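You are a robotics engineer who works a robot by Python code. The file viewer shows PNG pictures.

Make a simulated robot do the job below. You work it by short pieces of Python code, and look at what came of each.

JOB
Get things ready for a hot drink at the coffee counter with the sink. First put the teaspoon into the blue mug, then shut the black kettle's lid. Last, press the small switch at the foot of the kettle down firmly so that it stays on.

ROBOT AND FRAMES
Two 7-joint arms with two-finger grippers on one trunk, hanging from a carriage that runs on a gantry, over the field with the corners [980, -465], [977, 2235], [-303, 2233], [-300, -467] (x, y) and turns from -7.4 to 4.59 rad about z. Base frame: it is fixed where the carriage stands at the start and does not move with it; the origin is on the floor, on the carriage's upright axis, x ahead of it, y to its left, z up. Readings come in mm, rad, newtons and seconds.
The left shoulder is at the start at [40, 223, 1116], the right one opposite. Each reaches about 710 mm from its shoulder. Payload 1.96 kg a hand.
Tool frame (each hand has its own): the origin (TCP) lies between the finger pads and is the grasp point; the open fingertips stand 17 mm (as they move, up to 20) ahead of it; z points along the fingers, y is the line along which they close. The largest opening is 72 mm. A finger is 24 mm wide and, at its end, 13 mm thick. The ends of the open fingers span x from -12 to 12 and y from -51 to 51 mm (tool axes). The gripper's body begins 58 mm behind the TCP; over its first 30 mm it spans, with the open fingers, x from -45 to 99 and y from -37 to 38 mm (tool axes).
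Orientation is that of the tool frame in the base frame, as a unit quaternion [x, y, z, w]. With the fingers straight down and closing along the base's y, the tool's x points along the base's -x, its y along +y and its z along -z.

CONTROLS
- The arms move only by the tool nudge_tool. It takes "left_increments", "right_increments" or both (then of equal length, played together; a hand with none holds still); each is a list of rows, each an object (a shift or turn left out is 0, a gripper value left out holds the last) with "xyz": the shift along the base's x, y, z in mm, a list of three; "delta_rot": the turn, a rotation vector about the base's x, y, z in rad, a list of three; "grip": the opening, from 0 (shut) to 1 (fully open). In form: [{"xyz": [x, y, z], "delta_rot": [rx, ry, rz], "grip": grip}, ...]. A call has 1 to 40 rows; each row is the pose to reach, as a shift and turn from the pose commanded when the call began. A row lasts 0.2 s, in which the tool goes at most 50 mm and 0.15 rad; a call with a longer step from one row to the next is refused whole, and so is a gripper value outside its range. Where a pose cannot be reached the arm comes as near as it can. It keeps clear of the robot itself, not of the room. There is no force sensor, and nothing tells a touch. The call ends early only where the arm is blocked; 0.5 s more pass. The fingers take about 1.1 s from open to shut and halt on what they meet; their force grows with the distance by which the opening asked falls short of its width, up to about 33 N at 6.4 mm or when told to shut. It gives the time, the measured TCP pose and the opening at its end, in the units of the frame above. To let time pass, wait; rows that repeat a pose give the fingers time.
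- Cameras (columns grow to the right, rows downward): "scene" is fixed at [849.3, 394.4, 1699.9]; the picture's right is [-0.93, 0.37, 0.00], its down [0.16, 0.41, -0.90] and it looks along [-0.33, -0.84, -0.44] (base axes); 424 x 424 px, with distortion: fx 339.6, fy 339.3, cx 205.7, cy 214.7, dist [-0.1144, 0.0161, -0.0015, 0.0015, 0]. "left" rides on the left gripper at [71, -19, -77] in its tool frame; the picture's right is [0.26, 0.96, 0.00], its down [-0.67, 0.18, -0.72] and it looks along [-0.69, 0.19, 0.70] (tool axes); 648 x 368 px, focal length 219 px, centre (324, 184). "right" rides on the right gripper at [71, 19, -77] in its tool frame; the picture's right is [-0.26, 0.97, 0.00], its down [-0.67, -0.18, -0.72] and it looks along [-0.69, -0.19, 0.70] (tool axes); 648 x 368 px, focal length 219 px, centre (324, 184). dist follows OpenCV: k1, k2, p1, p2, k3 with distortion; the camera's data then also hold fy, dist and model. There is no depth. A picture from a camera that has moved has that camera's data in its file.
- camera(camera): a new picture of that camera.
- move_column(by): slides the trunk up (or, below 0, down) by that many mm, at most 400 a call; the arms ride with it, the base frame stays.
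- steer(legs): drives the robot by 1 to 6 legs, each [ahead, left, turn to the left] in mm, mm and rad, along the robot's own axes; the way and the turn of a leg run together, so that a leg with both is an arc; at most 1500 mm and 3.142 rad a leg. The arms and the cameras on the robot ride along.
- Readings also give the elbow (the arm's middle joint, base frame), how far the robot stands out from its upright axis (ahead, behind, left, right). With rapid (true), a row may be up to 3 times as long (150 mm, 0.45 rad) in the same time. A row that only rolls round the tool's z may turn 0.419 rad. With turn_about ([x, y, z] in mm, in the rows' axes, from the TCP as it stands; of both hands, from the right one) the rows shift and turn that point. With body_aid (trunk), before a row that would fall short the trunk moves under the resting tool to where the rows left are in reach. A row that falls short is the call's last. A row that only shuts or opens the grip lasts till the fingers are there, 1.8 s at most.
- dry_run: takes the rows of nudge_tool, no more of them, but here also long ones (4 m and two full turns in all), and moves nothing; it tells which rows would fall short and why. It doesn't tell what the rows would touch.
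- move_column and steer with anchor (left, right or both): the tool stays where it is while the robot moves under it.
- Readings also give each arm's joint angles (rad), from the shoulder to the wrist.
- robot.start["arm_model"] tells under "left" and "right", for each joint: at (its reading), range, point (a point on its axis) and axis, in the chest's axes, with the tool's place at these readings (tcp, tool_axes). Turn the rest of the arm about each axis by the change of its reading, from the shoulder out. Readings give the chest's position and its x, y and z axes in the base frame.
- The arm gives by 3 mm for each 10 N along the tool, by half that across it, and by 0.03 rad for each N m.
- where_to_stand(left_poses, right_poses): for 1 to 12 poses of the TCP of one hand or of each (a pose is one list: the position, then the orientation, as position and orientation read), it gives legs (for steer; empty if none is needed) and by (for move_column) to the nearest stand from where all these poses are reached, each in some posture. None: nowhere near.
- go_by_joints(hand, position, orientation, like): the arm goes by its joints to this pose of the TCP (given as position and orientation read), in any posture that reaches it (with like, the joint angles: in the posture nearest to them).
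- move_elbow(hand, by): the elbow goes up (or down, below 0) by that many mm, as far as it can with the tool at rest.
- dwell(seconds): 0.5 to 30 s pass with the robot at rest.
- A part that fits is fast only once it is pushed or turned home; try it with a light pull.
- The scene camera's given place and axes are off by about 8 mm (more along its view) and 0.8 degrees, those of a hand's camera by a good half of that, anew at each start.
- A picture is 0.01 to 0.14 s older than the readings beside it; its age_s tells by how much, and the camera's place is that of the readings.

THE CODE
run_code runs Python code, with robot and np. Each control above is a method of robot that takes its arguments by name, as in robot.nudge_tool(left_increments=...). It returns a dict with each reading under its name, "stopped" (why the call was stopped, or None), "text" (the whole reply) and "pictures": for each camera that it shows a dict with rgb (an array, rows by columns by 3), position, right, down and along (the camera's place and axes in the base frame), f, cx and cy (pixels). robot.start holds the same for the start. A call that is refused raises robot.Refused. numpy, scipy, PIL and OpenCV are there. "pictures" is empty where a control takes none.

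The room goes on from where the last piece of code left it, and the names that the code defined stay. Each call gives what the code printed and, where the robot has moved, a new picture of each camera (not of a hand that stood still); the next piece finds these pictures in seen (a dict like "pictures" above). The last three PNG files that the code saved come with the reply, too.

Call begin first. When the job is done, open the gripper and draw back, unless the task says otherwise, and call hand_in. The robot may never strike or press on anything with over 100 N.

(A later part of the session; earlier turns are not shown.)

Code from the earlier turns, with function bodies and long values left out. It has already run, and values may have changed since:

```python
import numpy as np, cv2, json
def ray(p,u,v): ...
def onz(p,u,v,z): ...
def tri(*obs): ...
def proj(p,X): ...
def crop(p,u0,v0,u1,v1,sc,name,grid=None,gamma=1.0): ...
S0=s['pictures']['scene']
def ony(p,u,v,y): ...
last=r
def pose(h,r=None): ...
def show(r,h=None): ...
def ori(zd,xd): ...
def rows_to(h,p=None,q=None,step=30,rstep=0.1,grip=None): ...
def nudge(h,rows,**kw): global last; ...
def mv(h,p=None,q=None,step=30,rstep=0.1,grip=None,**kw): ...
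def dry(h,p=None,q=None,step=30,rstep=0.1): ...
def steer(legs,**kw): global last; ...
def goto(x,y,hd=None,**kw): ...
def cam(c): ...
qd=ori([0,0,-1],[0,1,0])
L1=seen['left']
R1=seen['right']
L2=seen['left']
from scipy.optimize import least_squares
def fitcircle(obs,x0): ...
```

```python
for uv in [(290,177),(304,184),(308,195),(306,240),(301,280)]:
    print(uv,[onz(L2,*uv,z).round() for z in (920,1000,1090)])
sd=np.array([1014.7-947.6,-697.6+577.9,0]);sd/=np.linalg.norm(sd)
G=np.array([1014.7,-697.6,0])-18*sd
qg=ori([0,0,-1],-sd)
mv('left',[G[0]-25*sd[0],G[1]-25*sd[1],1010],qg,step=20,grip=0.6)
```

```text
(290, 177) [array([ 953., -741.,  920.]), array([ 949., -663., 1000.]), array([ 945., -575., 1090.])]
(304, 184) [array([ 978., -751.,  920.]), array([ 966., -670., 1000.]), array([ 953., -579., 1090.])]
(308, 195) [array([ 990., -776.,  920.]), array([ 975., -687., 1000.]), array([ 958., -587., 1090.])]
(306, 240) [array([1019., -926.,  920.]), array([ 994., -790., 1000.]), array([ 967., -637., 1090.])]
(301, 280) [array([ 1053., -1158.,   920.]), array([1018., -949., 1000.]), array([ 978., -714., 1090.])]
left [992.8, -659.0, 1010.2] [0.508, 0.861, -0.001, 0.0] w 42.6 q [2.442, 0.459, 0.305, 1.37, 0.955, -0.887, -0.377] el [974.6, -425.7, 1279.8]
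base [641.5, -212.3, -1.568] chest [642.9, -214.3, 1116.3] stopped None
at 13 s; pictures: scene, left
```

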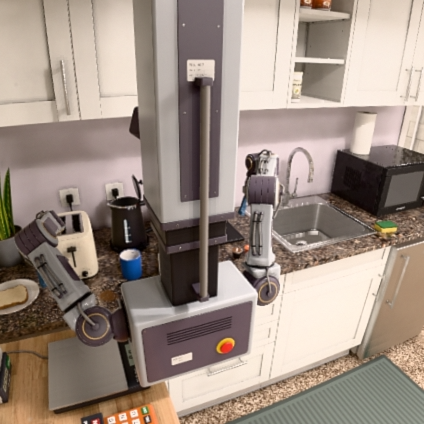

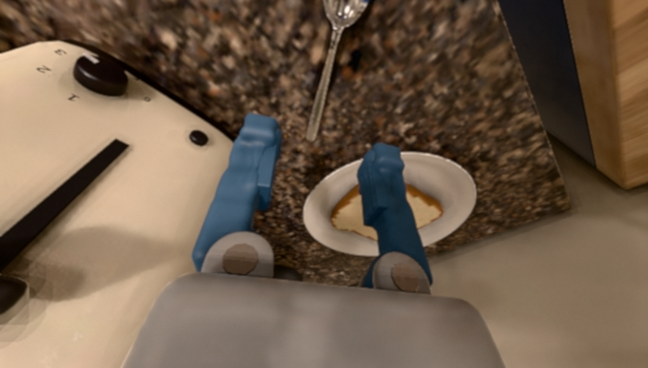

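```python
L3=seen['left']
crop(L3,230,0,420,200,6,'a.png',10)
def planez(pa,pb,cx,cy,half=40,zs=np.arange(895,930,1.0)):
    g=np.arange(-half,half,1.0);X,Y=np.meshgrid(cx+g,cy+g);out=[]
    for z in zs:
        P=np.c_[X.ravel(),Y.ravel(),np.full(X.size,z)];ims=[]
        for p in(pa,pb):
            uv=proj(p,P).reshape(*X.shape,2).astype(np.float32)
            ims.append(cv2.remap(cv2.cvtColor(p['rgb'],cv2.COLOR_RGB2GRAY),uv[...,0],uv[...,1],cv2.INTER_LINEAR).astype(np.float32))
        a,b=[cv2.GaussianBlur(i,(0,0),1.2) for i in ims]
        m=cv2.matchTemplate(a,b[6:-6,6:-6],cv2.TM_CCOEFF_NORMED)
        j=np.unravel_index(m.argmax(),m.shape)
        out.append((z,round(float(m[6,6]),2),round(float(m.max()),2),j[1]-6,j[0]-6))
    return out
for o in planez(L2,L3,1040,-640,25)[::2]:print(o)
print(tri((L1,432.3,191.8),(L2,279.3,185.8),(L3,198.5,137.5)))
```

```text
(np.float64(895.0), 0.12, 0.96, np.int64(-2), np.int64(-5))
(np.float64(897.0), 0.25, 0.97, np.int64(-2), np.int64(-4))
(np.float64(899.0), 0.4, 0.97, np.int64(-2), np.int64(-3))
(np.float64(901.0), 0.56, 0.96, np.int64(-1), np.int64(-3))
(np.float64(903.0), 0.72, 0.97, np.int64(-1), np.int64(-2))
(np.float64(905.0), 0.85, 0.96, np.int64(-1), np.int64(-1))
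(np.float64(907.0), 0.94, 0.94, np.int64(-1), np.int64(0))
(np.float64(909.0), 0.95, 0.95, np.int64(0), np.int64(0))
(np.float64(911.0), 0.88, 0.95, np.int64(0), np.int64(1))
(np.float64(913.0), 0.76, 0.95, np.int64(1), np.int64(2))
(np.float64(915.0), 0.61, 0.95, np.int64(1), np.int64(3))
(np.float64(917.0), 0.46, 0.95, np.int64(2), np.int64(3))
(np.float64(919.0), 0.32, 0.96, np.int64(2), np.int64(4))
(np.float64(921.0), 0.21, 0.94, np.int64(2), np.int64(5))
(np.float64(923.0), 0.15, 0.91, np.int64(3), np.int64(5))
(np.float64(925.0), 0.14, 0.89, np.int64(3), np.int64(6))
(np.float64(927.0), 0.14, 0.83, np.int64(4), np.int64(6))
(np.float64(929.0), 0.15, 0.75, np.int64(4), np.int64(6))
(array([ 938.9, -736.8,  947.5]), [1.3, 0.2, 1.3])
at 13 s; pictures: a.png
```

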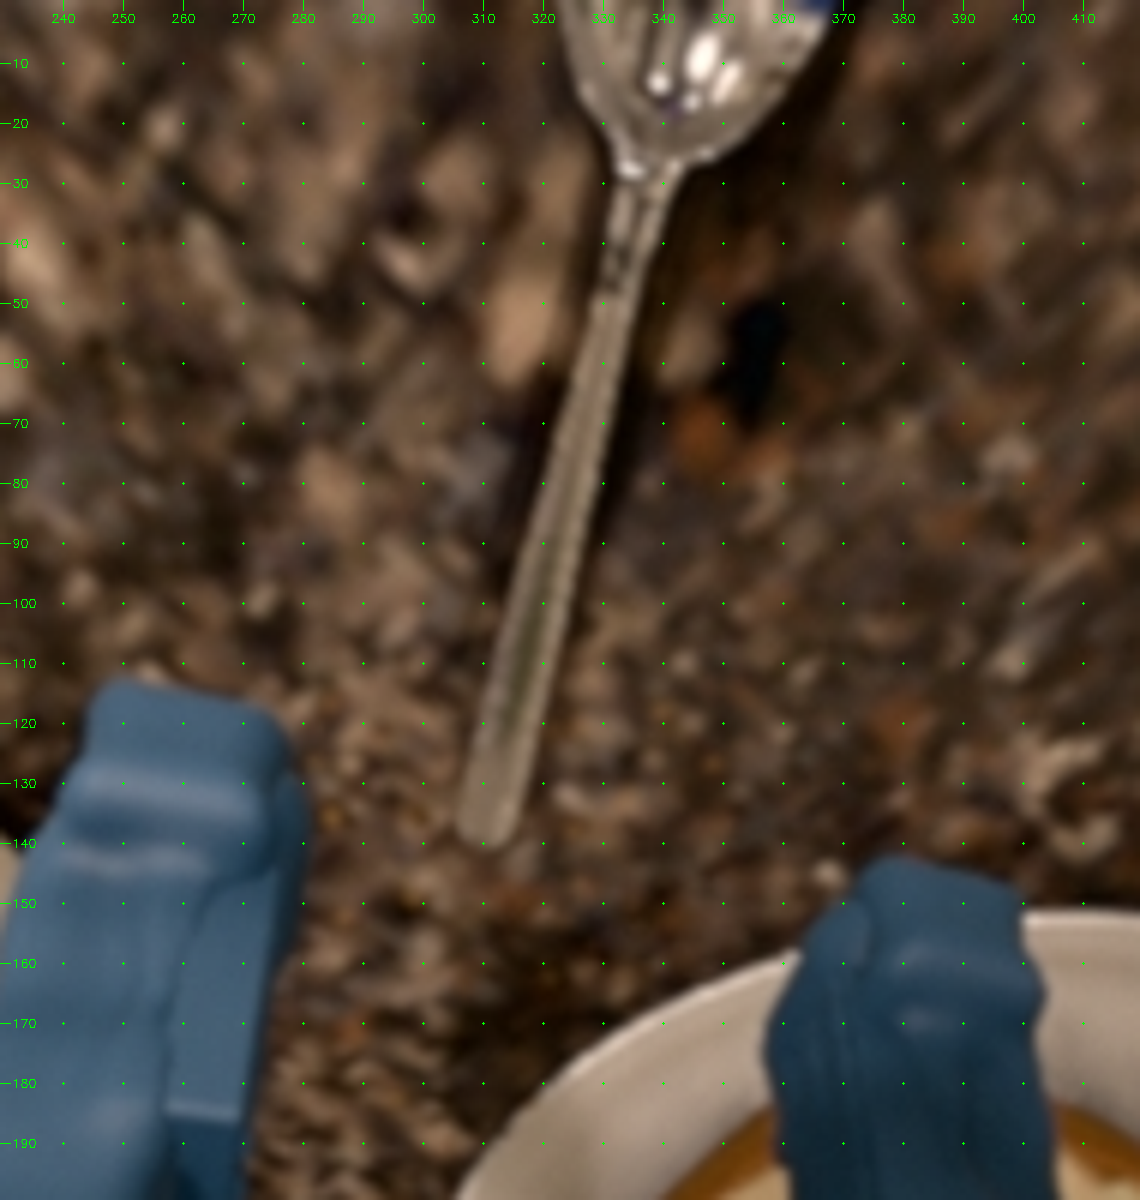

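```python
print('neck',tri((L1,478,146),(L2,318.5,113),(L3,337.5,28)))
print('end',tri((L1,466.7,176),(L2,334.5,162.5),(L3,310,140.5)))
p,q=pose('left');w=last['left_gripper_width']
for y in(-w/2-13,-w/2,w/2,w/2+13):
    print(y,proj(L3,p+q.apply([12,y,19])).round(1),proj(L3,p+q.apply([10,y,19])).round(1))
mv('left',[G[0],G[1],955],qg,step=12,grip=0.42)
```

```text
neck (array([ 969.2, -619.8,  922.1]), [1.5, 1.0, 0.9])
end (array([1015.2, -698.8,  913.5]), [1.1, 0.4, 1.3])
-34.3 [[260.5 118.4]] [[260.2 121.9]]
-21.3 [[287.1 124.6]] [[286.5 128. ]]
21.3 [[366.6 143.2]] [[365.1 146.1]]
34.3 [[388.7 148.3]] [[387.  151.2]]
left [1005.4, -681.2, 955.5] [0.504, 0.863, 0.0, 0.003] w 29.8 q [2.253, 0.466, 0.311, 1.253, 0.852, -0.826, -0.353] el [975.9, -455.0, 1242.9]
base [641.5, -212.3, -1.568] chest [642.9, -214.4, 1116.3] stopped None
at 15 s; pictures: scene, left
```

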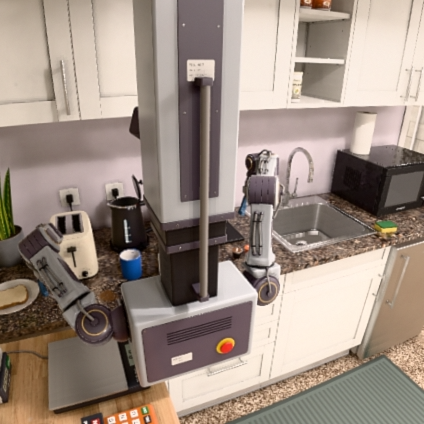

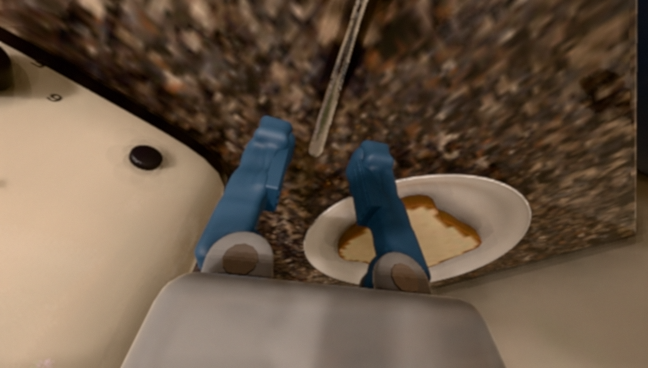

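```python
L4=seen['left']
print('end',tri((L2,334.5,162.5),(L3,310,140.5),(L4,315,155)))
for o in planez(L4,L3,1020,-650,20,zs=np.arange(903,915,1.)):print(o)
mv('left',[G[0],G[1],936],qg,step=8,grip=0.25)
L5=cam('left');crop(L5,220,40,420,240,5,'a.png',10)
p,q=pose('left')
print(proj(L5,[[1015.2,-698.8,913.5],p+q.apply([12,0,20]),p+q.apply([-12,0,20])]))
```

```text
end (array([1015.3, -698.8,  914.4]), [1.0, 1.0, 0.9])
(np.float64(903.0), 0.57, 0.87, np.int64(2), np.int64(1))
(np.float64(904.0), 0.58, 0.87, np.int64(2), np.int64(1))
(np.float64(905.0), 0.6, 0.87, np.int64(2), np.int64(1))
(np.float64(906.0), 0.62, 0.87, np.int64(2), np.int64(0))
(np.float64(907.0), 0.64, 0.87, np.int64(2), np.int64(0))
(np.float64(908.0), 0.66, 0.87, np.int64(2), np.int64(0))
(np.float64(909.0), 0.68, 0.87, np.int64(2), np.int64(0))
(np.float64(910.0), 0.69, 0.86, np.int64(2), np.int64(0))
(np.float64(911.0), 0.71, 0.86, np.int64(1), np.int64(0))
(np.float64(912.0), 0.73, 0.87, np.int64(1), np.int64(0))
(np.float64(913.0), 0.75, 0.88, np.int64(1), np.int64(0))
(np.float64(914.0), 0.77, 0.88, np.int64(1), np.int64(0))
left [1006.8, -682.9, 936.9] [0.503, 0.864, -0.001, -0.001] w 18.0 q [2.206, 0.48, 0.321, 1.244, 0.822, -0.801, -0.34] el [977.7, -457.6, 1235.8]
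base [641.5, -212.3, -1.568] chest [642.9, -214.3, 1116.3] stopped None
[[312.95504775 171.13982455]
 [326.72993095 134.02862491]
 [315.8271197  167.89867941]]
at 16 s; pictures: scene, left, a.png
```

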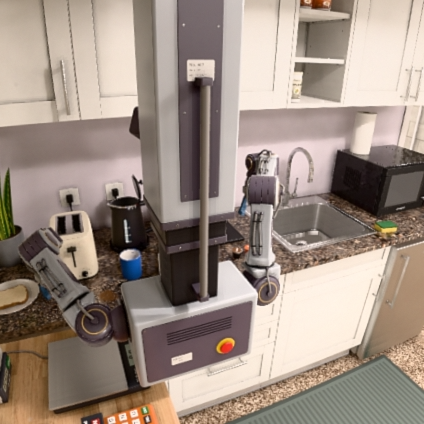

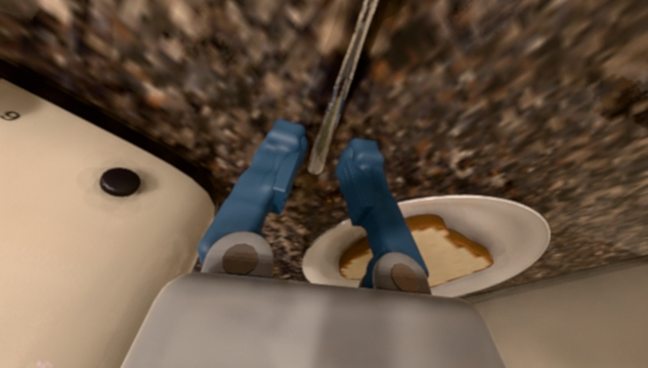

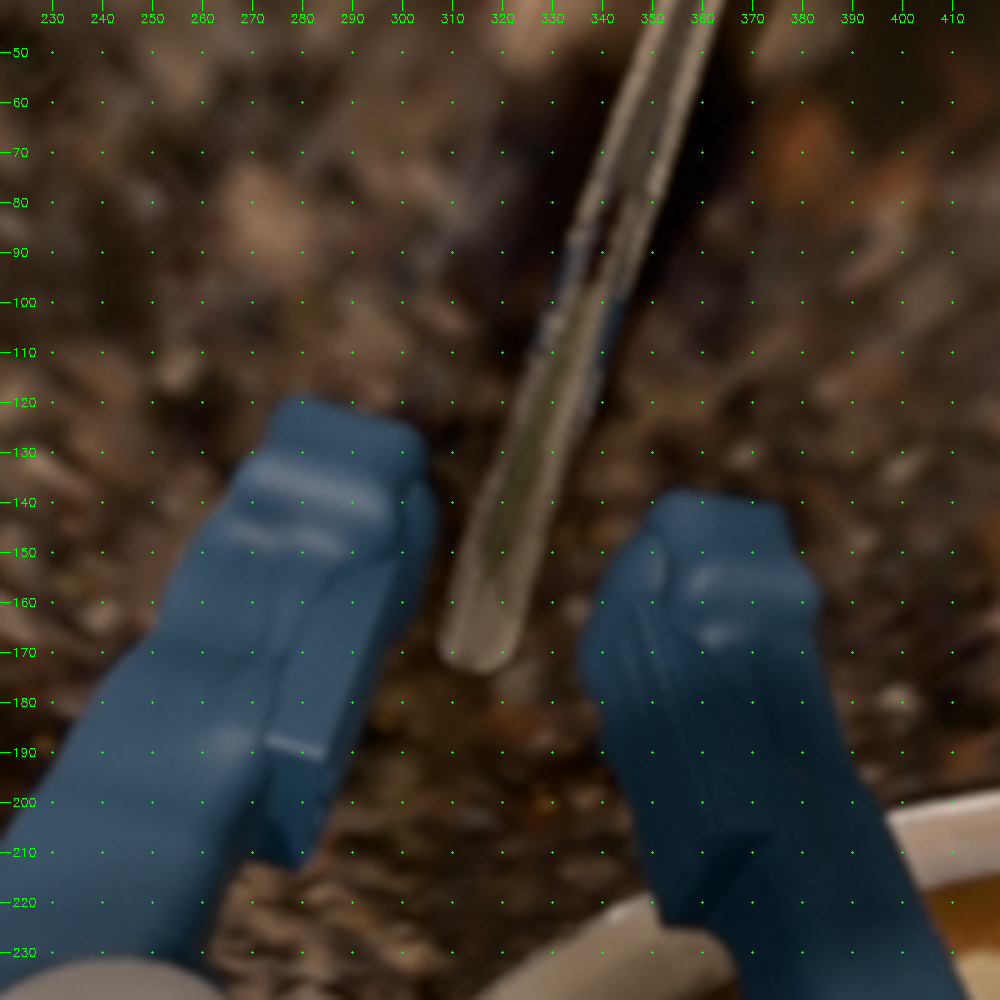

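```python
z0=last['left_position'][2];c=0
for i in range(7):
    nudge('left',[{'xyz':[0,0,-2]}]);c+=2
    z=last['left_position'][2]
    print(c,round(z0-c,1),last['left_position'],last['left_orientation'],last['left_joint angles'])
    if z-(z0-c)>1.5:break
```

```text
2 934.9 [1005.7, -681.5, 935.6] [0.503, 0.864, -0.001, -0.001] [2.201, 0.482, 0.321, 1.244, 0.819, -0.796, -0.339]
4 932.9 [1007.4, -682.4, 932.6] [0.503, 0.864, -0.001, -0.001] [2.197, 0.482, 0.323, 1.246, 0.817, -0.792, -0.337]
6 930.9 [1008.2, -682.4, 930.0] [0.503, 0.864, -0.001, -0.001] [2.19, 0.483, 0.323, 1.241, 0.813, -0.789, -0.337]
8 928.9 [1006.7, -682.5, 929.6] [0.503, 0.864, -0.001, -0.001] [2.187, 0.485, 0.323, 1.241, 0.81, -0.787, -0.335]
10 926.9 [1006.8, -682.4, 929.5] [0.503, 0.864, -0.001, 0.0] [2.187, 0.483, 0.323, 1.243, 0.81, -0.785, -0.335]
at 18 s; pictures: scene, left
```

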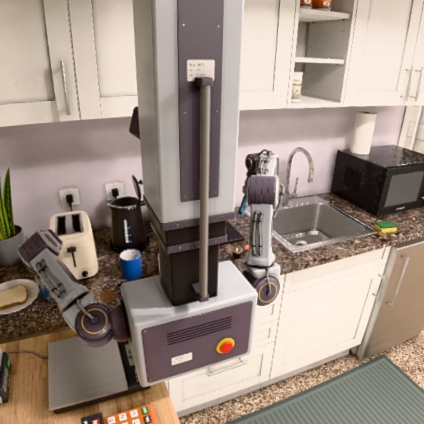

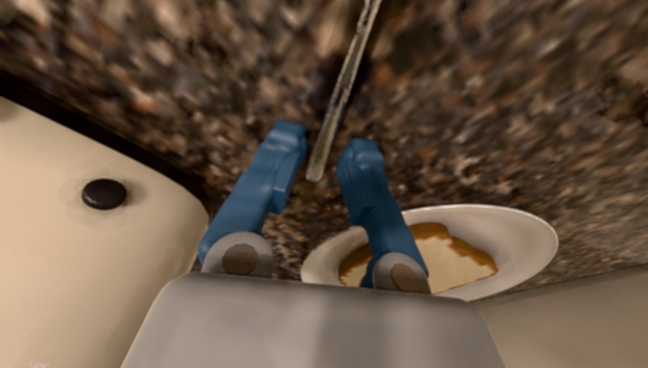

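```python
nudge('left',[{'xyz':[0,0,3.5]}]);show(last,'left')
nudge('left',[{'grip':0.18},{'grip':0.12},{'grip':0.0},{'grip':0.0}]);show(last,'left')
L6=cam('left');crop(L6,220,0,420,240,4,'a.png',10)
nudge('left',[{'xyz':[0,0,5]},{'xyz':[0,0,12]},{'xyz':[0,0,20]},{'xyz':[0,0,30]}]);show(last,'left')
L7=cam('left');crop(L7,220,0,420,240,4,'b.png',10)
```

```text
left [1007.0, -682.0, 929.6] [0.505, 0.863, 0.0, 0.0] w 17.5 q [2.19, 0.485, 0.323, 1.246, 0.81, -0.785, -0.335] el [979.6, -458.2, 1231.9]
base [641.5, -212.4, -1.568] chest [642.9, -214.6, 1116.2] stopped None
left [1008.6, -681.2, 930.0] [0.505, 0.863, 0.0, -0.001] w 0.0 q [2.19, 0.485, 0.321, 1.244, 0.812, -0.787, -0.337] el [980.8, -459.0, 1232.9]
base [641.5, -212.3, -1.568] chest [643.0, -214.5, 1116.3] stopped None
left [1006.1, -680.7, 960.6] [0.505, 0.863, -0.001, -0.001] w 0.0 q [2.258, 0.461, 0.297, 1.243, 0.846, -0.85, -0.356] el [975.0, -452.9, 1247.8]
base [641.5, -212.3, -1.568] chest [642.9, -214.4, 1116.3] stopped None
at 22 s; pictures: scene, left, a.png, b.png
```

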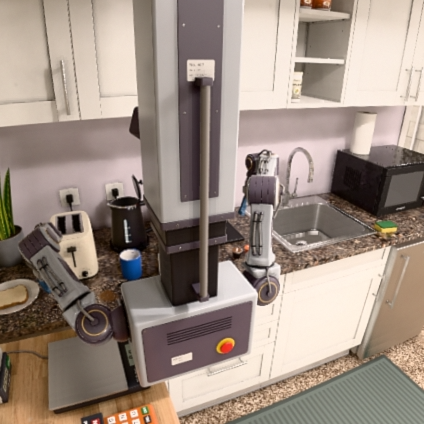

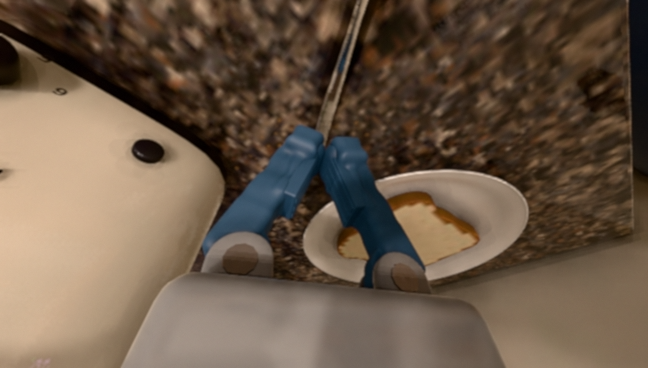

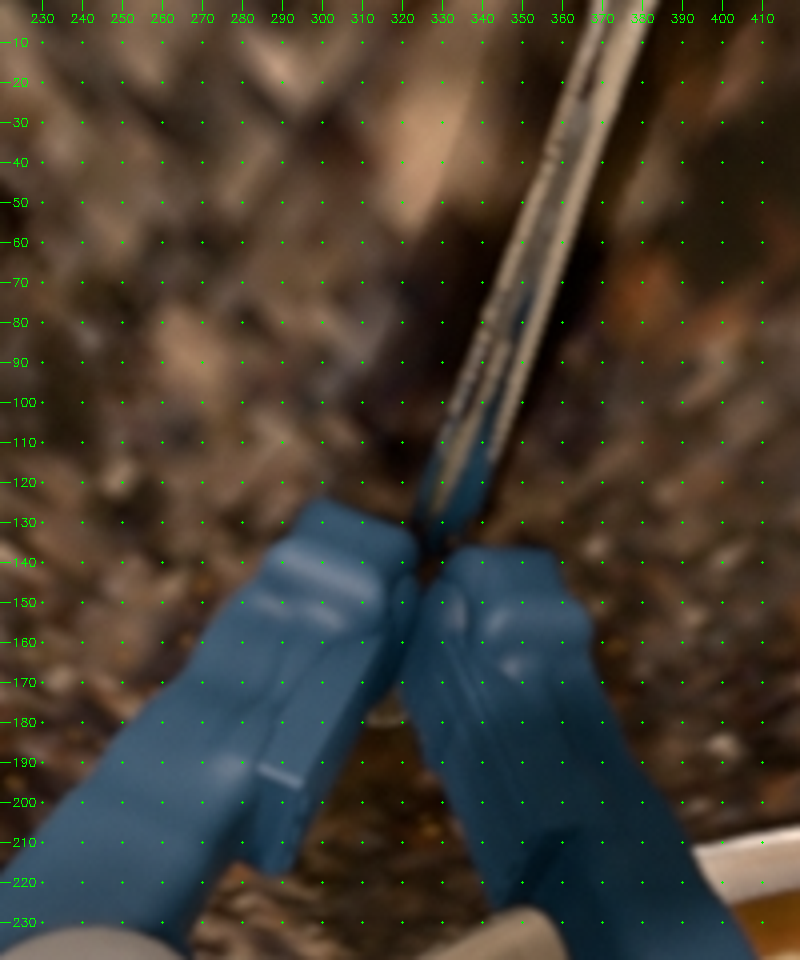

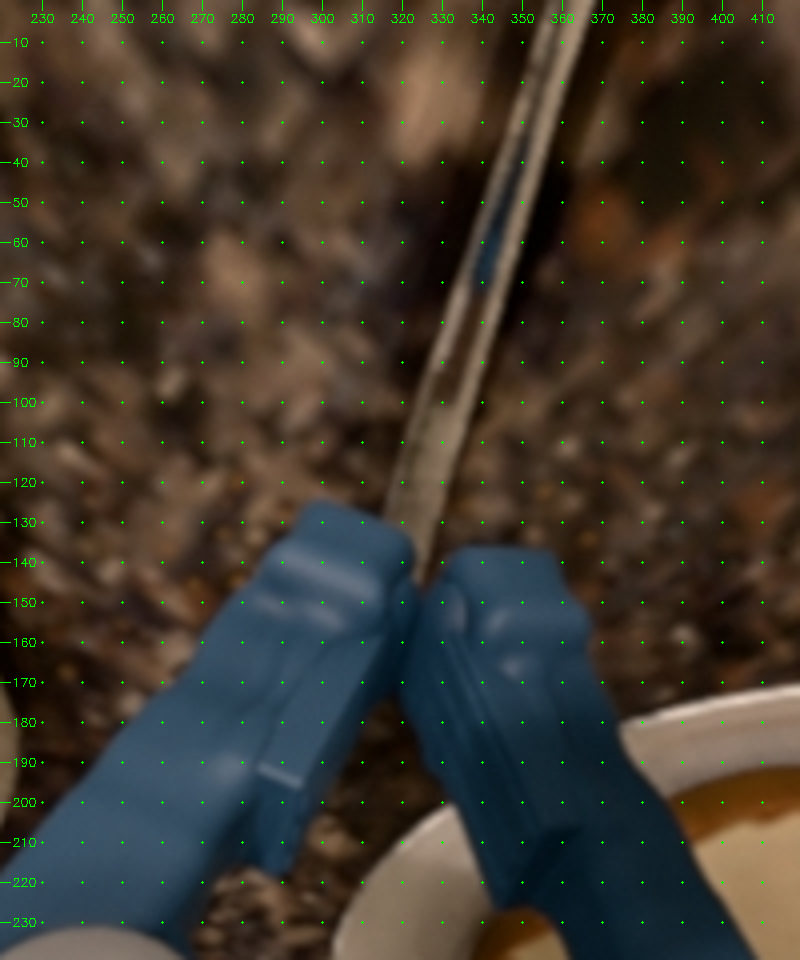

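```python
p7,q7=pose('left')
def intool(pic,p,q,u,v,x=12):
    o,d=ray(pic,u,v);o=q.inv().apply(o-p);d=q.inv().apply(d)
    return (o+d*(x-o[0])/d[0]).round(1)
print('campos tool',q7.inv().apply(L7['position']-p7))
for n,uv in dict(hingeL=(238,258),hingeR=(402,272),Lout=(297,124),Lin=(323,133),Rin=(334,136),Rout=(357,137),Lpad_top=(284,191),Lpad_top2=(295,195),Lpad_bot=(319,145)).items():
    print(n,intool(L7,p7,q7,*uv),intool(L7,p7,q7,*uv,x=9))
print('end',tri((L3,310,140.5),(L4,315,155),(L5,315,174),(L6,315,181)))
perp=np.array([-sd[1],sd[0],0]);E=np.array([1015.3,-698.8,0])
def onplane(p,u,v,P0,n):
    o,d=ray(p,u,v);return o+d*((P0-o)@n)/(d@n)
crop(L1,450,115,510,185,16,'a.png',5)
crop(S0,35,280,85,320,20,'b.png',5)
```

```text
campos tool [ 69.56977863 -18.38451724 -75.30016883]
hingeL [ 12.  -25.5 -49.6] [  9.  -25.9 -48.3]
hingeR [ 12.   21.9 -48.1] [  9.   24.  -46.7]
Lout [ 12.  -16.2  20.4] [  9.  -16.1  25.3]
Lin [12.  -3.  17.8] [ 9.  -2.2 22.7]
Rin [12.   2.6 17.5] [ 9.   3.7 22.3]
Rout [12.  15.3 21.6] [ 9.  17.  26.7]
Lpad_top [ 12.  -16.9 -24.2] [  9.  -16.8 -21.5]
Lpad_top2 [ 12.  -13.  -25.1] [  9.  -12.7 -22.5]
Lpad_bot [12.  -4.9  7.2] [ 9.  -4.2 11.5]
end (array([1015.1, -697.2,  916.9]), [1.6, 0.1, 0.5, 1.3])
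at 22 s; pictures: a.png, b.png
```

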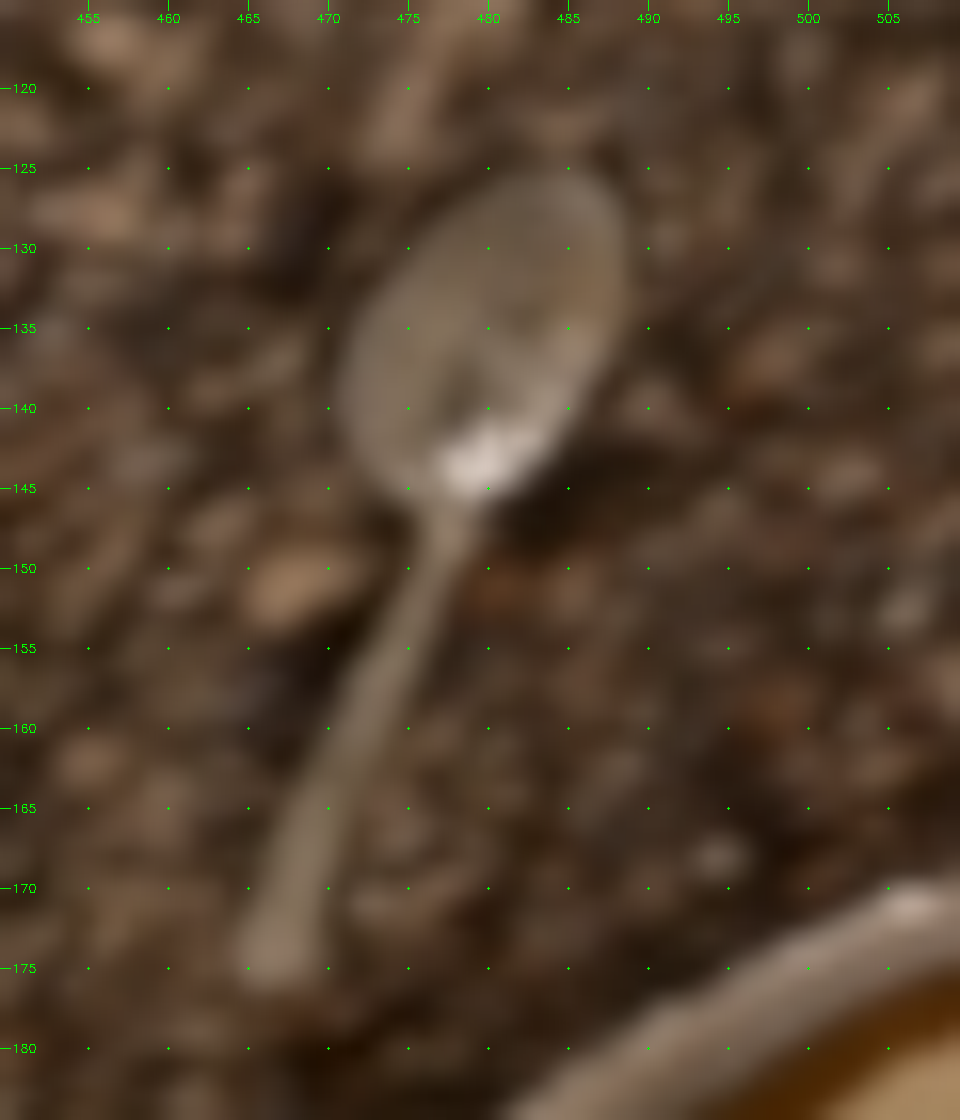

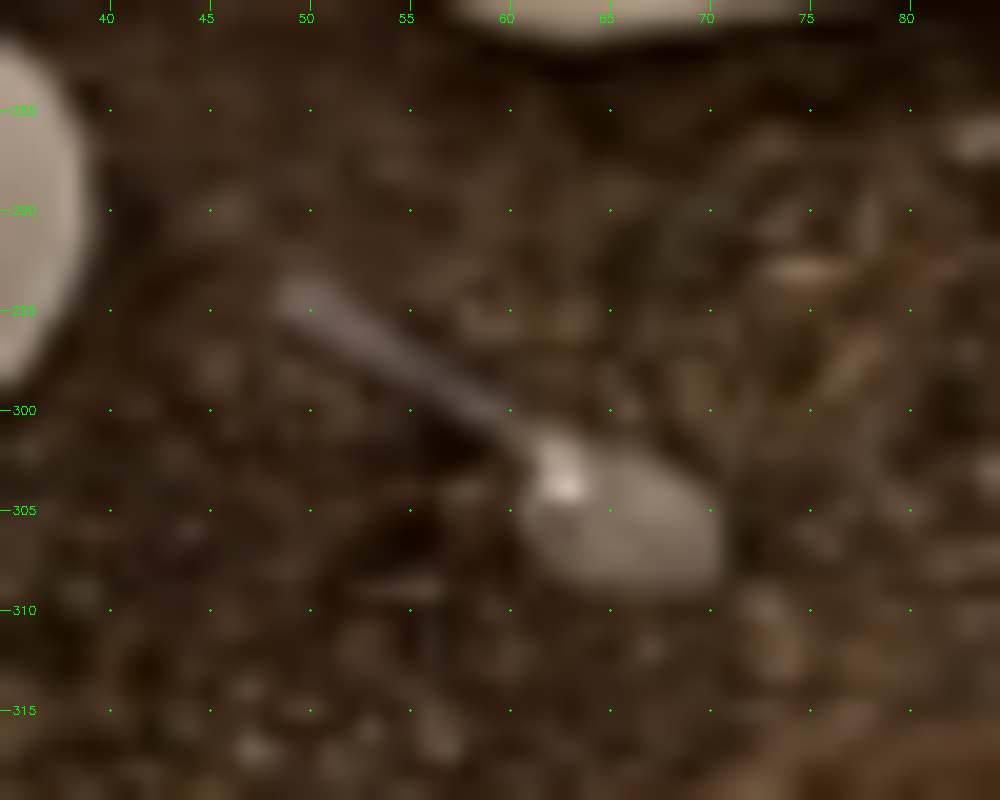

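```python
M=E-60*sd
mv('left',[M[0],M[1],985],qg,step=15,grip=0.8)
qs=ori([0,0,-1],perp)
mv('left',[M[0]+25*perp[0],M[1]+25*perp[1],975],qs,step=15,rstep=0.2)
L8=cam('left');crop(L8,180,0,480,180,5,'a.png',10)
```

```text
left [986.2, -647.8, 984.7] [0.504, 0.863, 0.001, 0.001] w 57.3 q [2.433, 0.511, 0.333, 1.485, 0.92, -0.778, -0.295] el [984.0, -423.1, 1279.9]
base [641.5, -212.3, -1.568] chest [642.9, -214.3, 1116.3] stopped None
Traceback (most recent call last):
  File "code16", line 5, in <module>
    mv('left',[M[0]+25*perp[0],M[1]+25*perp[1],975],qs,step=15,rstep=0.2)
    ~~^^^^^^^^^^^^^^^^^^^^^^^^^^^^^^^^^^^^^^^^^^^^^^^^^^^^^^^^^^^^^^^^^^^
  File "code5", line 31, in mv
    r=nudge(h,rows_to(h,p,q,step,rstep,grip),**kw); show(r,h); return r
  File "code5", line 27, in nudge
    last=robot.nudge_tool(**{h+'_increments':rows},**kw)
Refused: row 1 steps farther than a row can; nothing moved
at 23 s; pictures: scene, left
```

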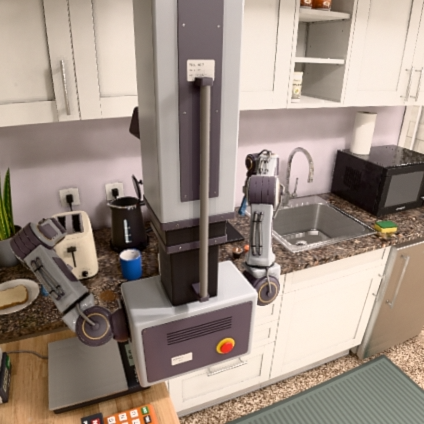

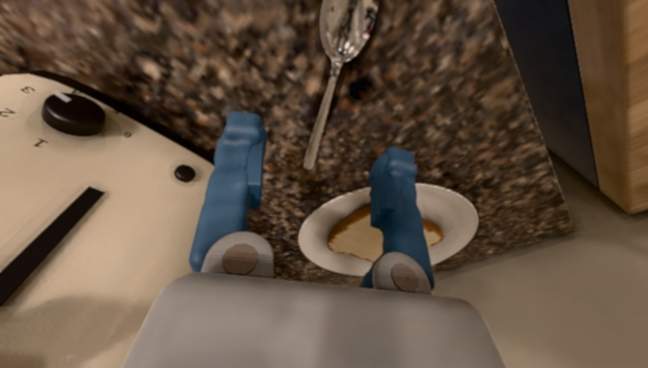

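```python
L8a=seen['left']
mv('left',[M[0]+60*perp[0],M[1]+60*perp[1],985],qs,step=15,rstep=0.13,grip=1.0)
L8=cam('left');crop(L8,180,30,480,210,5,'a.png',10)
```

```text
left [1040.6, -615.7, 985.4] [0.968, 0.25, -0.003, 0.0] w 71.9 q [2.595, 0.45, -0.087, 1.611, 0.508, -0.846, -1.785] el [981.2, -400.5, 1300.9]
base [641.5, -212.3, -1.568] chest [642.9, -214.3, 1116.5] stopped None
at 26 s; pictures: scene, left, a.png
```

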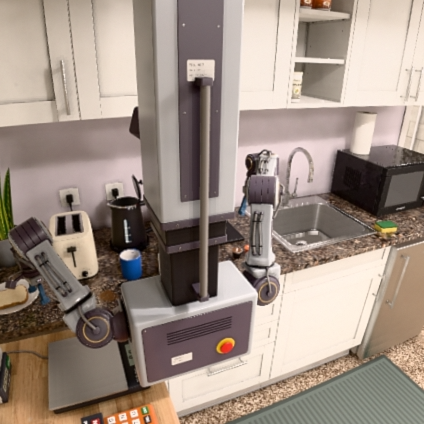

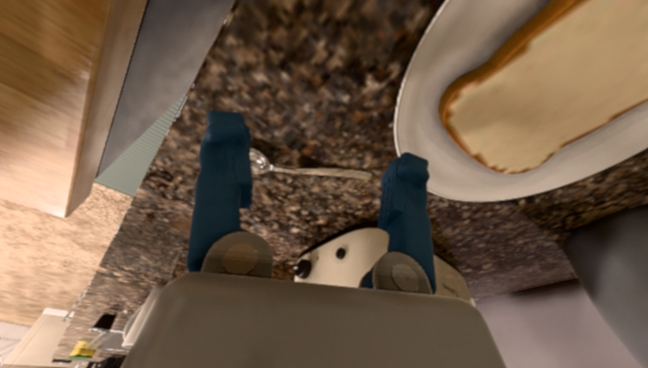

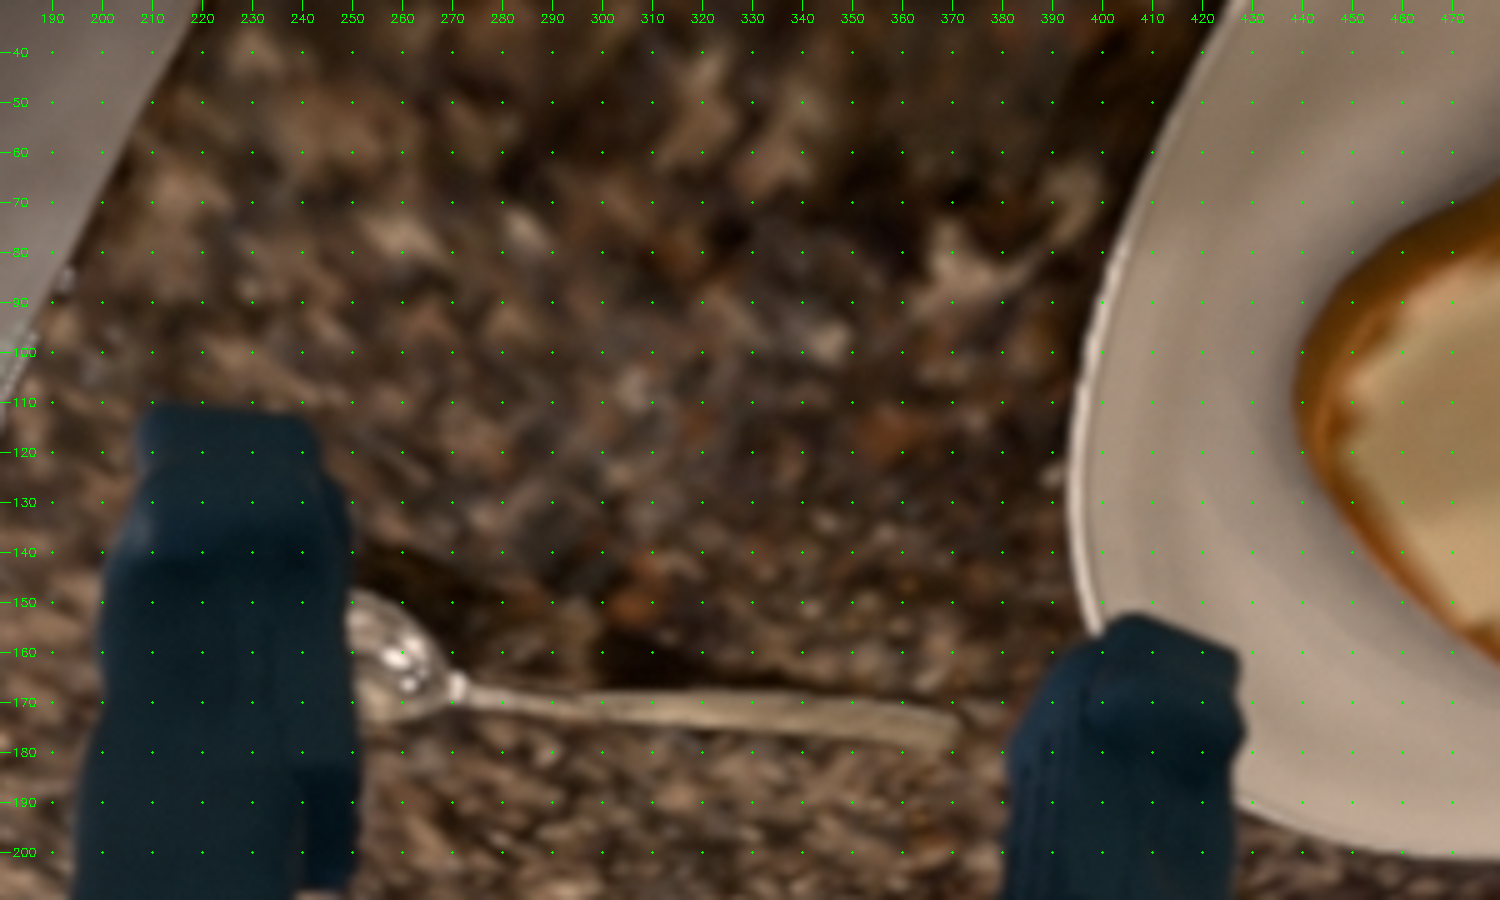

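```python
print('end',tri((L8,370,177),(L3,310,140.5),(L4,315,155)))
print('neck',tri((L8,271,167),(L3,337.5,28),(L8a,337,64)))
for o in planez(L8,L3,1030,-650,22,zs=np.arange(903,915,1.)):print(o)
for uv in [(271,167.3),(280,169),(290,170),(300,170.5),(310,171),(320,171.4),(330,171.8),(340,172.6),(350,173.7),(360,175.3),(369,177)]:
    P=onplane(L8,*uv,E,perp);print(uv,round((E-P)@sd,1),P.round(1))
```

```text
end (array([1017.6, -701.2,  909.8]), [1.3, 1.2, 1.0])
neck (array([ 969.9, -620.4,  919.5]), [0.5, 1.0, 1.0])
(np.float64(903.0), 0.23, 0.92, np.int64(-4), np.int64(-1))
(np.float64(904.0), 0.45, 0.93, np.int64(-3), np.int64(0))
(np.float64(905.0), 0.68, 0.94, np.int64(-2), np.int64(0))
(np.float64(906.0), 0.86, 0.94, np.int64(-1), np.int64(0))
(np.float64(907.0), 0.92, 0.93, np.int64(0), np.int64(1))
(np.float64(908.0), 0.85, 0.94, np.int64(1), np.int64(1))
(np.float64(909.0), 0.66, 0.94, np.int64(2), np.int64(1))
(np.float64(910.0), 0.42, 0.93, np.int64(3), np.int64(1))
(np.float64(911.0), 0.18, 0.94, np.int64(3), np.int64(2))
(np.float64(912.0), 0.0, 0.95, np.int64(4), np.int64(2))
(np.float64(913.0), -0.08, 0.95, np.int64(5), np.int64(2))
(np.float64(914.0), -0.1, 0.94, np.int64(6), np.int64(3))
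(271, 167.3) 90.9 [ 970.8 -619.5  920.9]
(280, 169) 83.2 [ 974.6 -626.2  920.9]
(290, 170) 74.6 [ 978.8 -633.7  919.7]
(300, 170.5) 65.9 [ 983.1 -641.3  917.8]
(310, 171) 56.9 [ 987.5 -649.2  916. ]
(320, 171.4) 47.6 [ 992.  -657.3  913.9]
(330, 171.8) 38.0 [ 996.7 -665.7  911.7]
(340, 172.6) 28.1 [1001.6 -674.3  910. ]
(350, 173.7) 17.9 [1006.5 -683.1  908.8]
(360, 175.3) 7.6 [1011.6 -692.2  908.2]
(369, 177) -1.8 [1016.2 -700.4  908. ]
at 26 s; pictures: none, as the robot has not moved
```

```python
E=np.array([1016,-699.8,0]);G2=E-52*sd
mv('left',[G2[0],G2[1],975],qg,step=15,rstep=0.13,grip=0.3)
mv('left',[G2[0],G2[1],937],qg,step=8,grip=0.25)
z0=last['left_position'][2];c=0
for i in range(6):
    nudge('left',[{'xyz':[0,0,-2]}]);c+=2
    z=last['left_position'][2]
    print(c,round(z0-c,1),last['left_position'])
    if z0-c<929:break
L9=cam('left');crop(L9,220,0,420,240,4,'a.png',10)
```

```text
left [990.4, -656.1, 973.6] [0.502, 0.865, 0.003, -0.001] w 21.5 q [2.379, 0.504, 0.347, 1.428, 0.92, -0.782, -0.311] el [981.0, -433.7, 1264.6]
base [641.5, -212.3, -1.568] chest [642.3, -215.3, 1116.2] stopped None
left [988.6, -655.0, 938.1] [0.506, 0.863, -0.002, -0.001] w 17.5 q [2.313, 0.548, 0.361, 1.47, 0.86, -0.684, -0.278] el [993.8, -439.3, 1247.8]
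base [641.5, -212.3, -1.568] chest [642.3, -215.3, 1116.2] stopped None
2 936.1 [986.8, -655.0, 935.9]
4 934.1 [988.1, -654.5, 933.4]
6 932.1 [989.8, -655.6, 931.8]
8 930.1 [988.3, -654.8, 929.4]
10 928.1 [988.4, -654.8, 928.9]
at 33 s; pictures: scene, left, a.png
```

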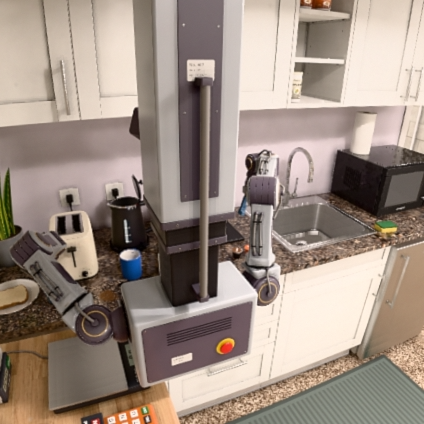

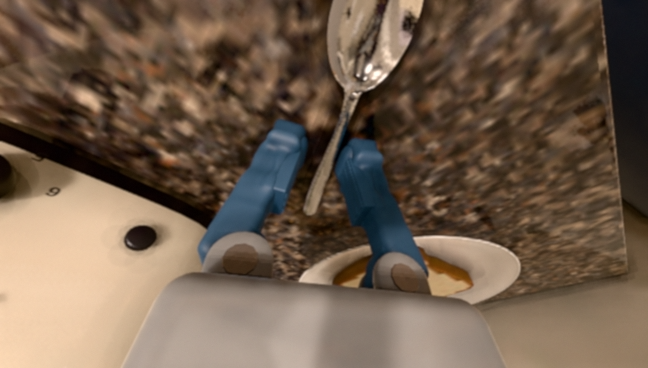

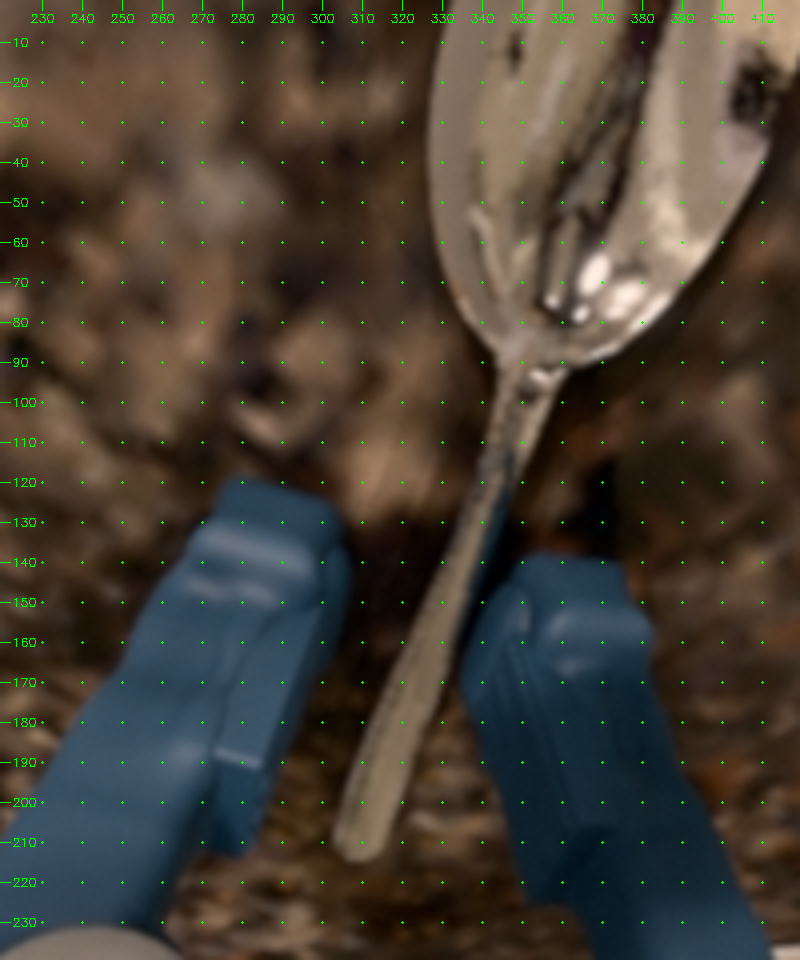

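```python
d=3.5*perp
nudge('left',[{'xyz':[0,0,2.5]},{'xyz':[d[0],d[1],2.5]},{'xyz':[d[0],d[1],1.0]}]);show(last,'left')
nudge('left',[{'grip':0.18},{'grip':0.12},{'grip':0.06},{'grip':0.0},{'grip':0.0}]);show(last,'left')
La=cam('left');crop(La,220,0,420,240,4,'a.png',10)
if last['left_gripper_width']>0.8:
    nudge('left',[{'xyz':[0,0,3]},{'xyz':[0,0,8]},{'xyz':[0,0,14]},{'xyz':[0,0,20]}]);show(last,'left')
Lb=cam('left');crop(Lb,220,0,420,240,4,'b.png',10)
```

```text
left [991.1, -653.4, 928.9] [0.506, 0.862, -0.001, -0.002] w 17.5 q [2.299, 0.56, 0.358, 1.475, 0.846, -0.665, -0.278] el [995.0, -440.3, 1246.7]
base [641.5, -212.3, -1.568] chest [642.2, -215.3, 1116.2] stopped None
left [991.4, -653.4, 928.8] [0.51, 0.86, 0.0, -0.002] w 6.8 q [2.299, 0.559, 0.354, 1.475, 0.845, -0.667, -0.284] el [995.0, -440.3, 1246.7]
base [641.5, -212.3, -1.568] chest [642.3, -215.4, 1116.2] stopped None
left [993.8, -652.2, 949.2] [0.51, 0.86, 0.0, -0.002] w 6.0 q [2.344, 0.545, 0.344, 1.468, 0.871, -0.71, -0.3] el [991.7, -434.4, 1257.0]
base [641.5, -212.3, -1.568] chest [642.3, -215.3, 1116.2] stopped None
at 38 s; pictures: scene, left, a.png, b.png
```

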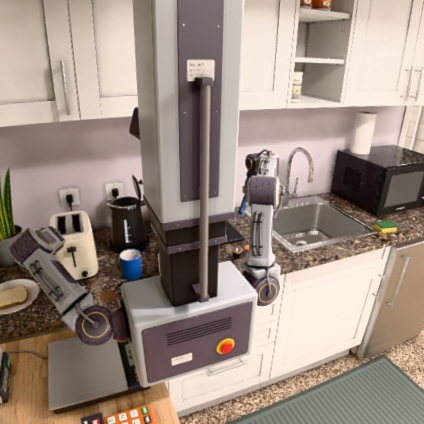

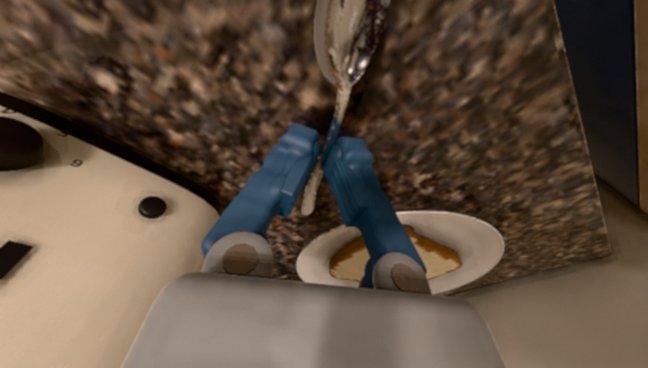

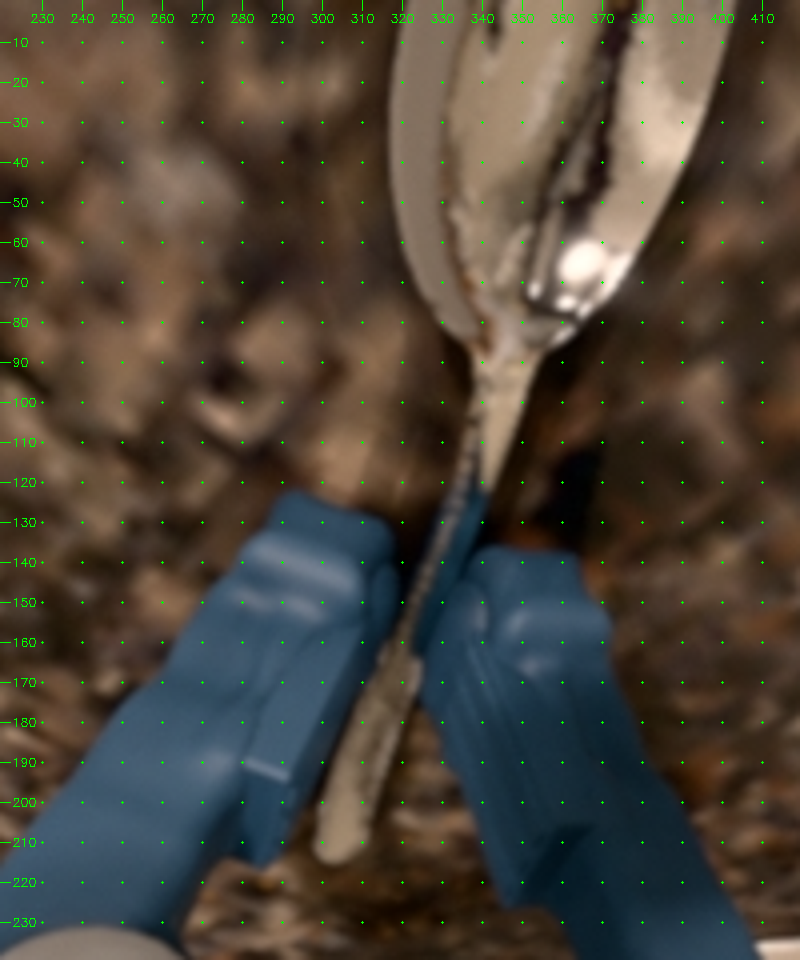

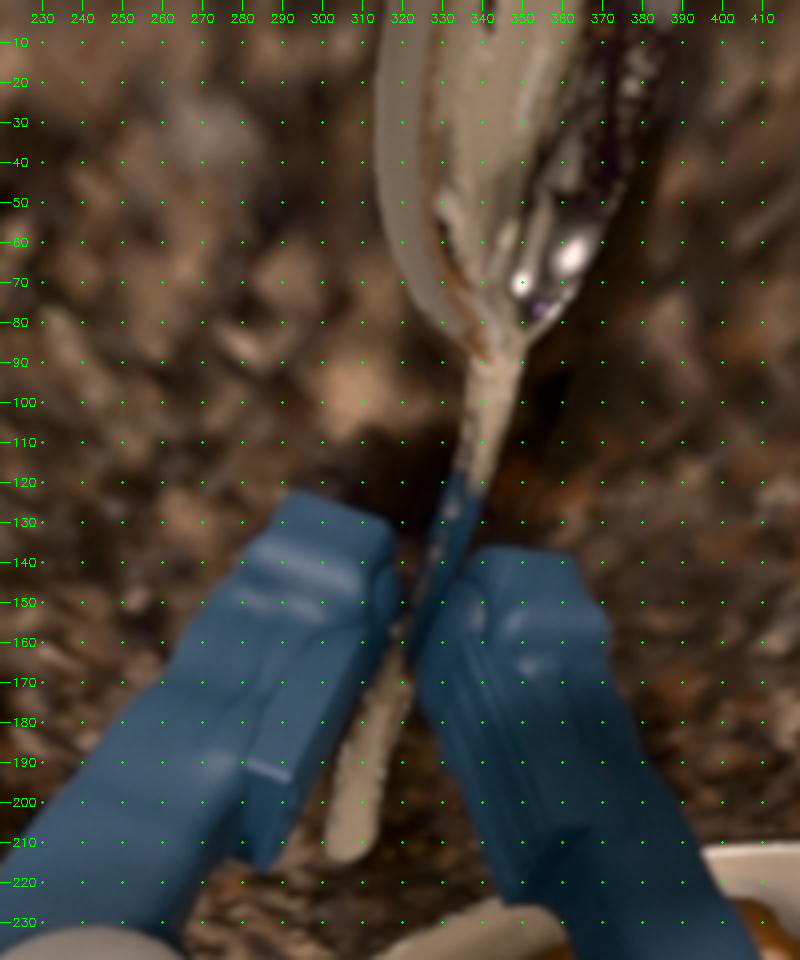

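```python
for i in range(3):
    last=robot.dwell(seconds=1.5);print(last['left_gripper_width'])
Lc=cam('left');crop(Lc,220,0,420,240,4,'a.png',10)
```

```text
6.0
6.0
6.0
at 42 s; pictures: scene, a.png
```

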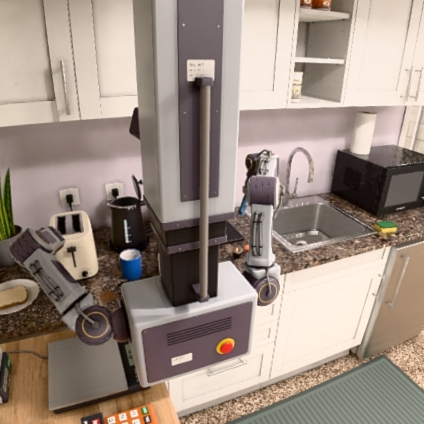

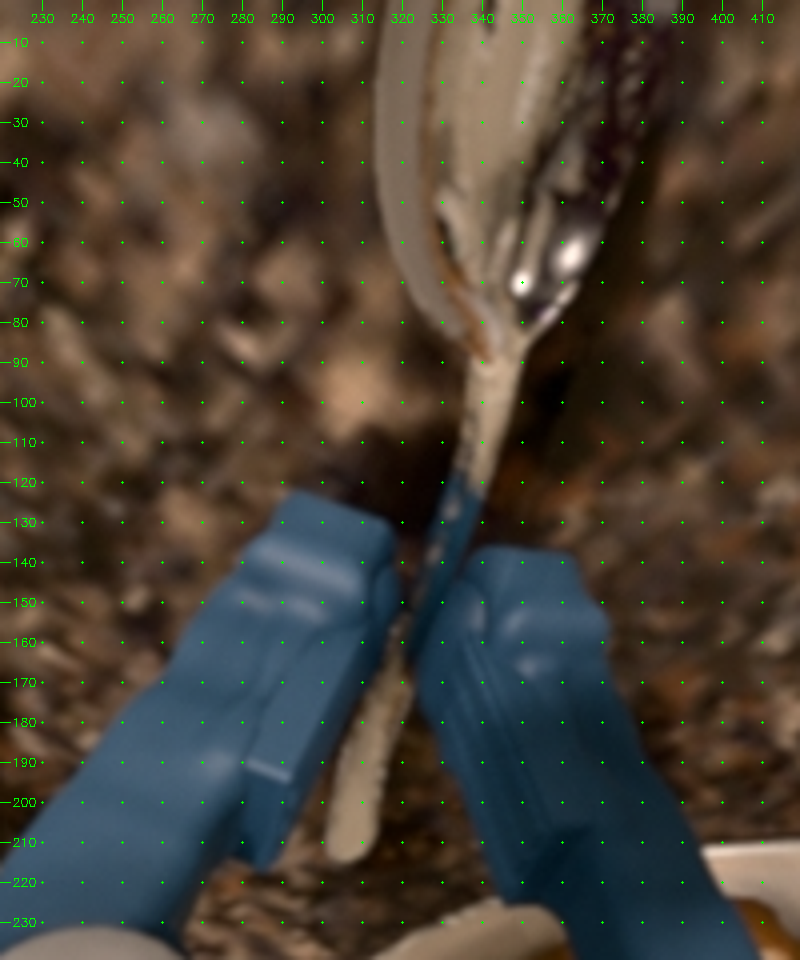

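```python
h=np.array([-0.33,-0.94,0]);h/=np.linalg.norm(h)
al=np.radians(20)
qm=ori(h*np.cos(al)+np.array([0,0,-np.sin(al)]),[0,0,-1])
mv('left',[960,-625,1010],None,step=8)
dry('left',[810,-640,1090],qm,step=10,rstep=0.06)
```

```text
left [957.8, -624.6, 1008.7] [0.51, 0.86, 0.0, -0.001] w 6.0 q [2.545, 0.543, 0.428, 1.632, 1.025, -0.759, -0.248] el [988.9, -401.4, 1291.5]
base [641.5, -212.3, -1.568] chest [641.9, -214.0, 1114.8] stopped None
every row is in reach
at 44 s; pictures: scene, left
```

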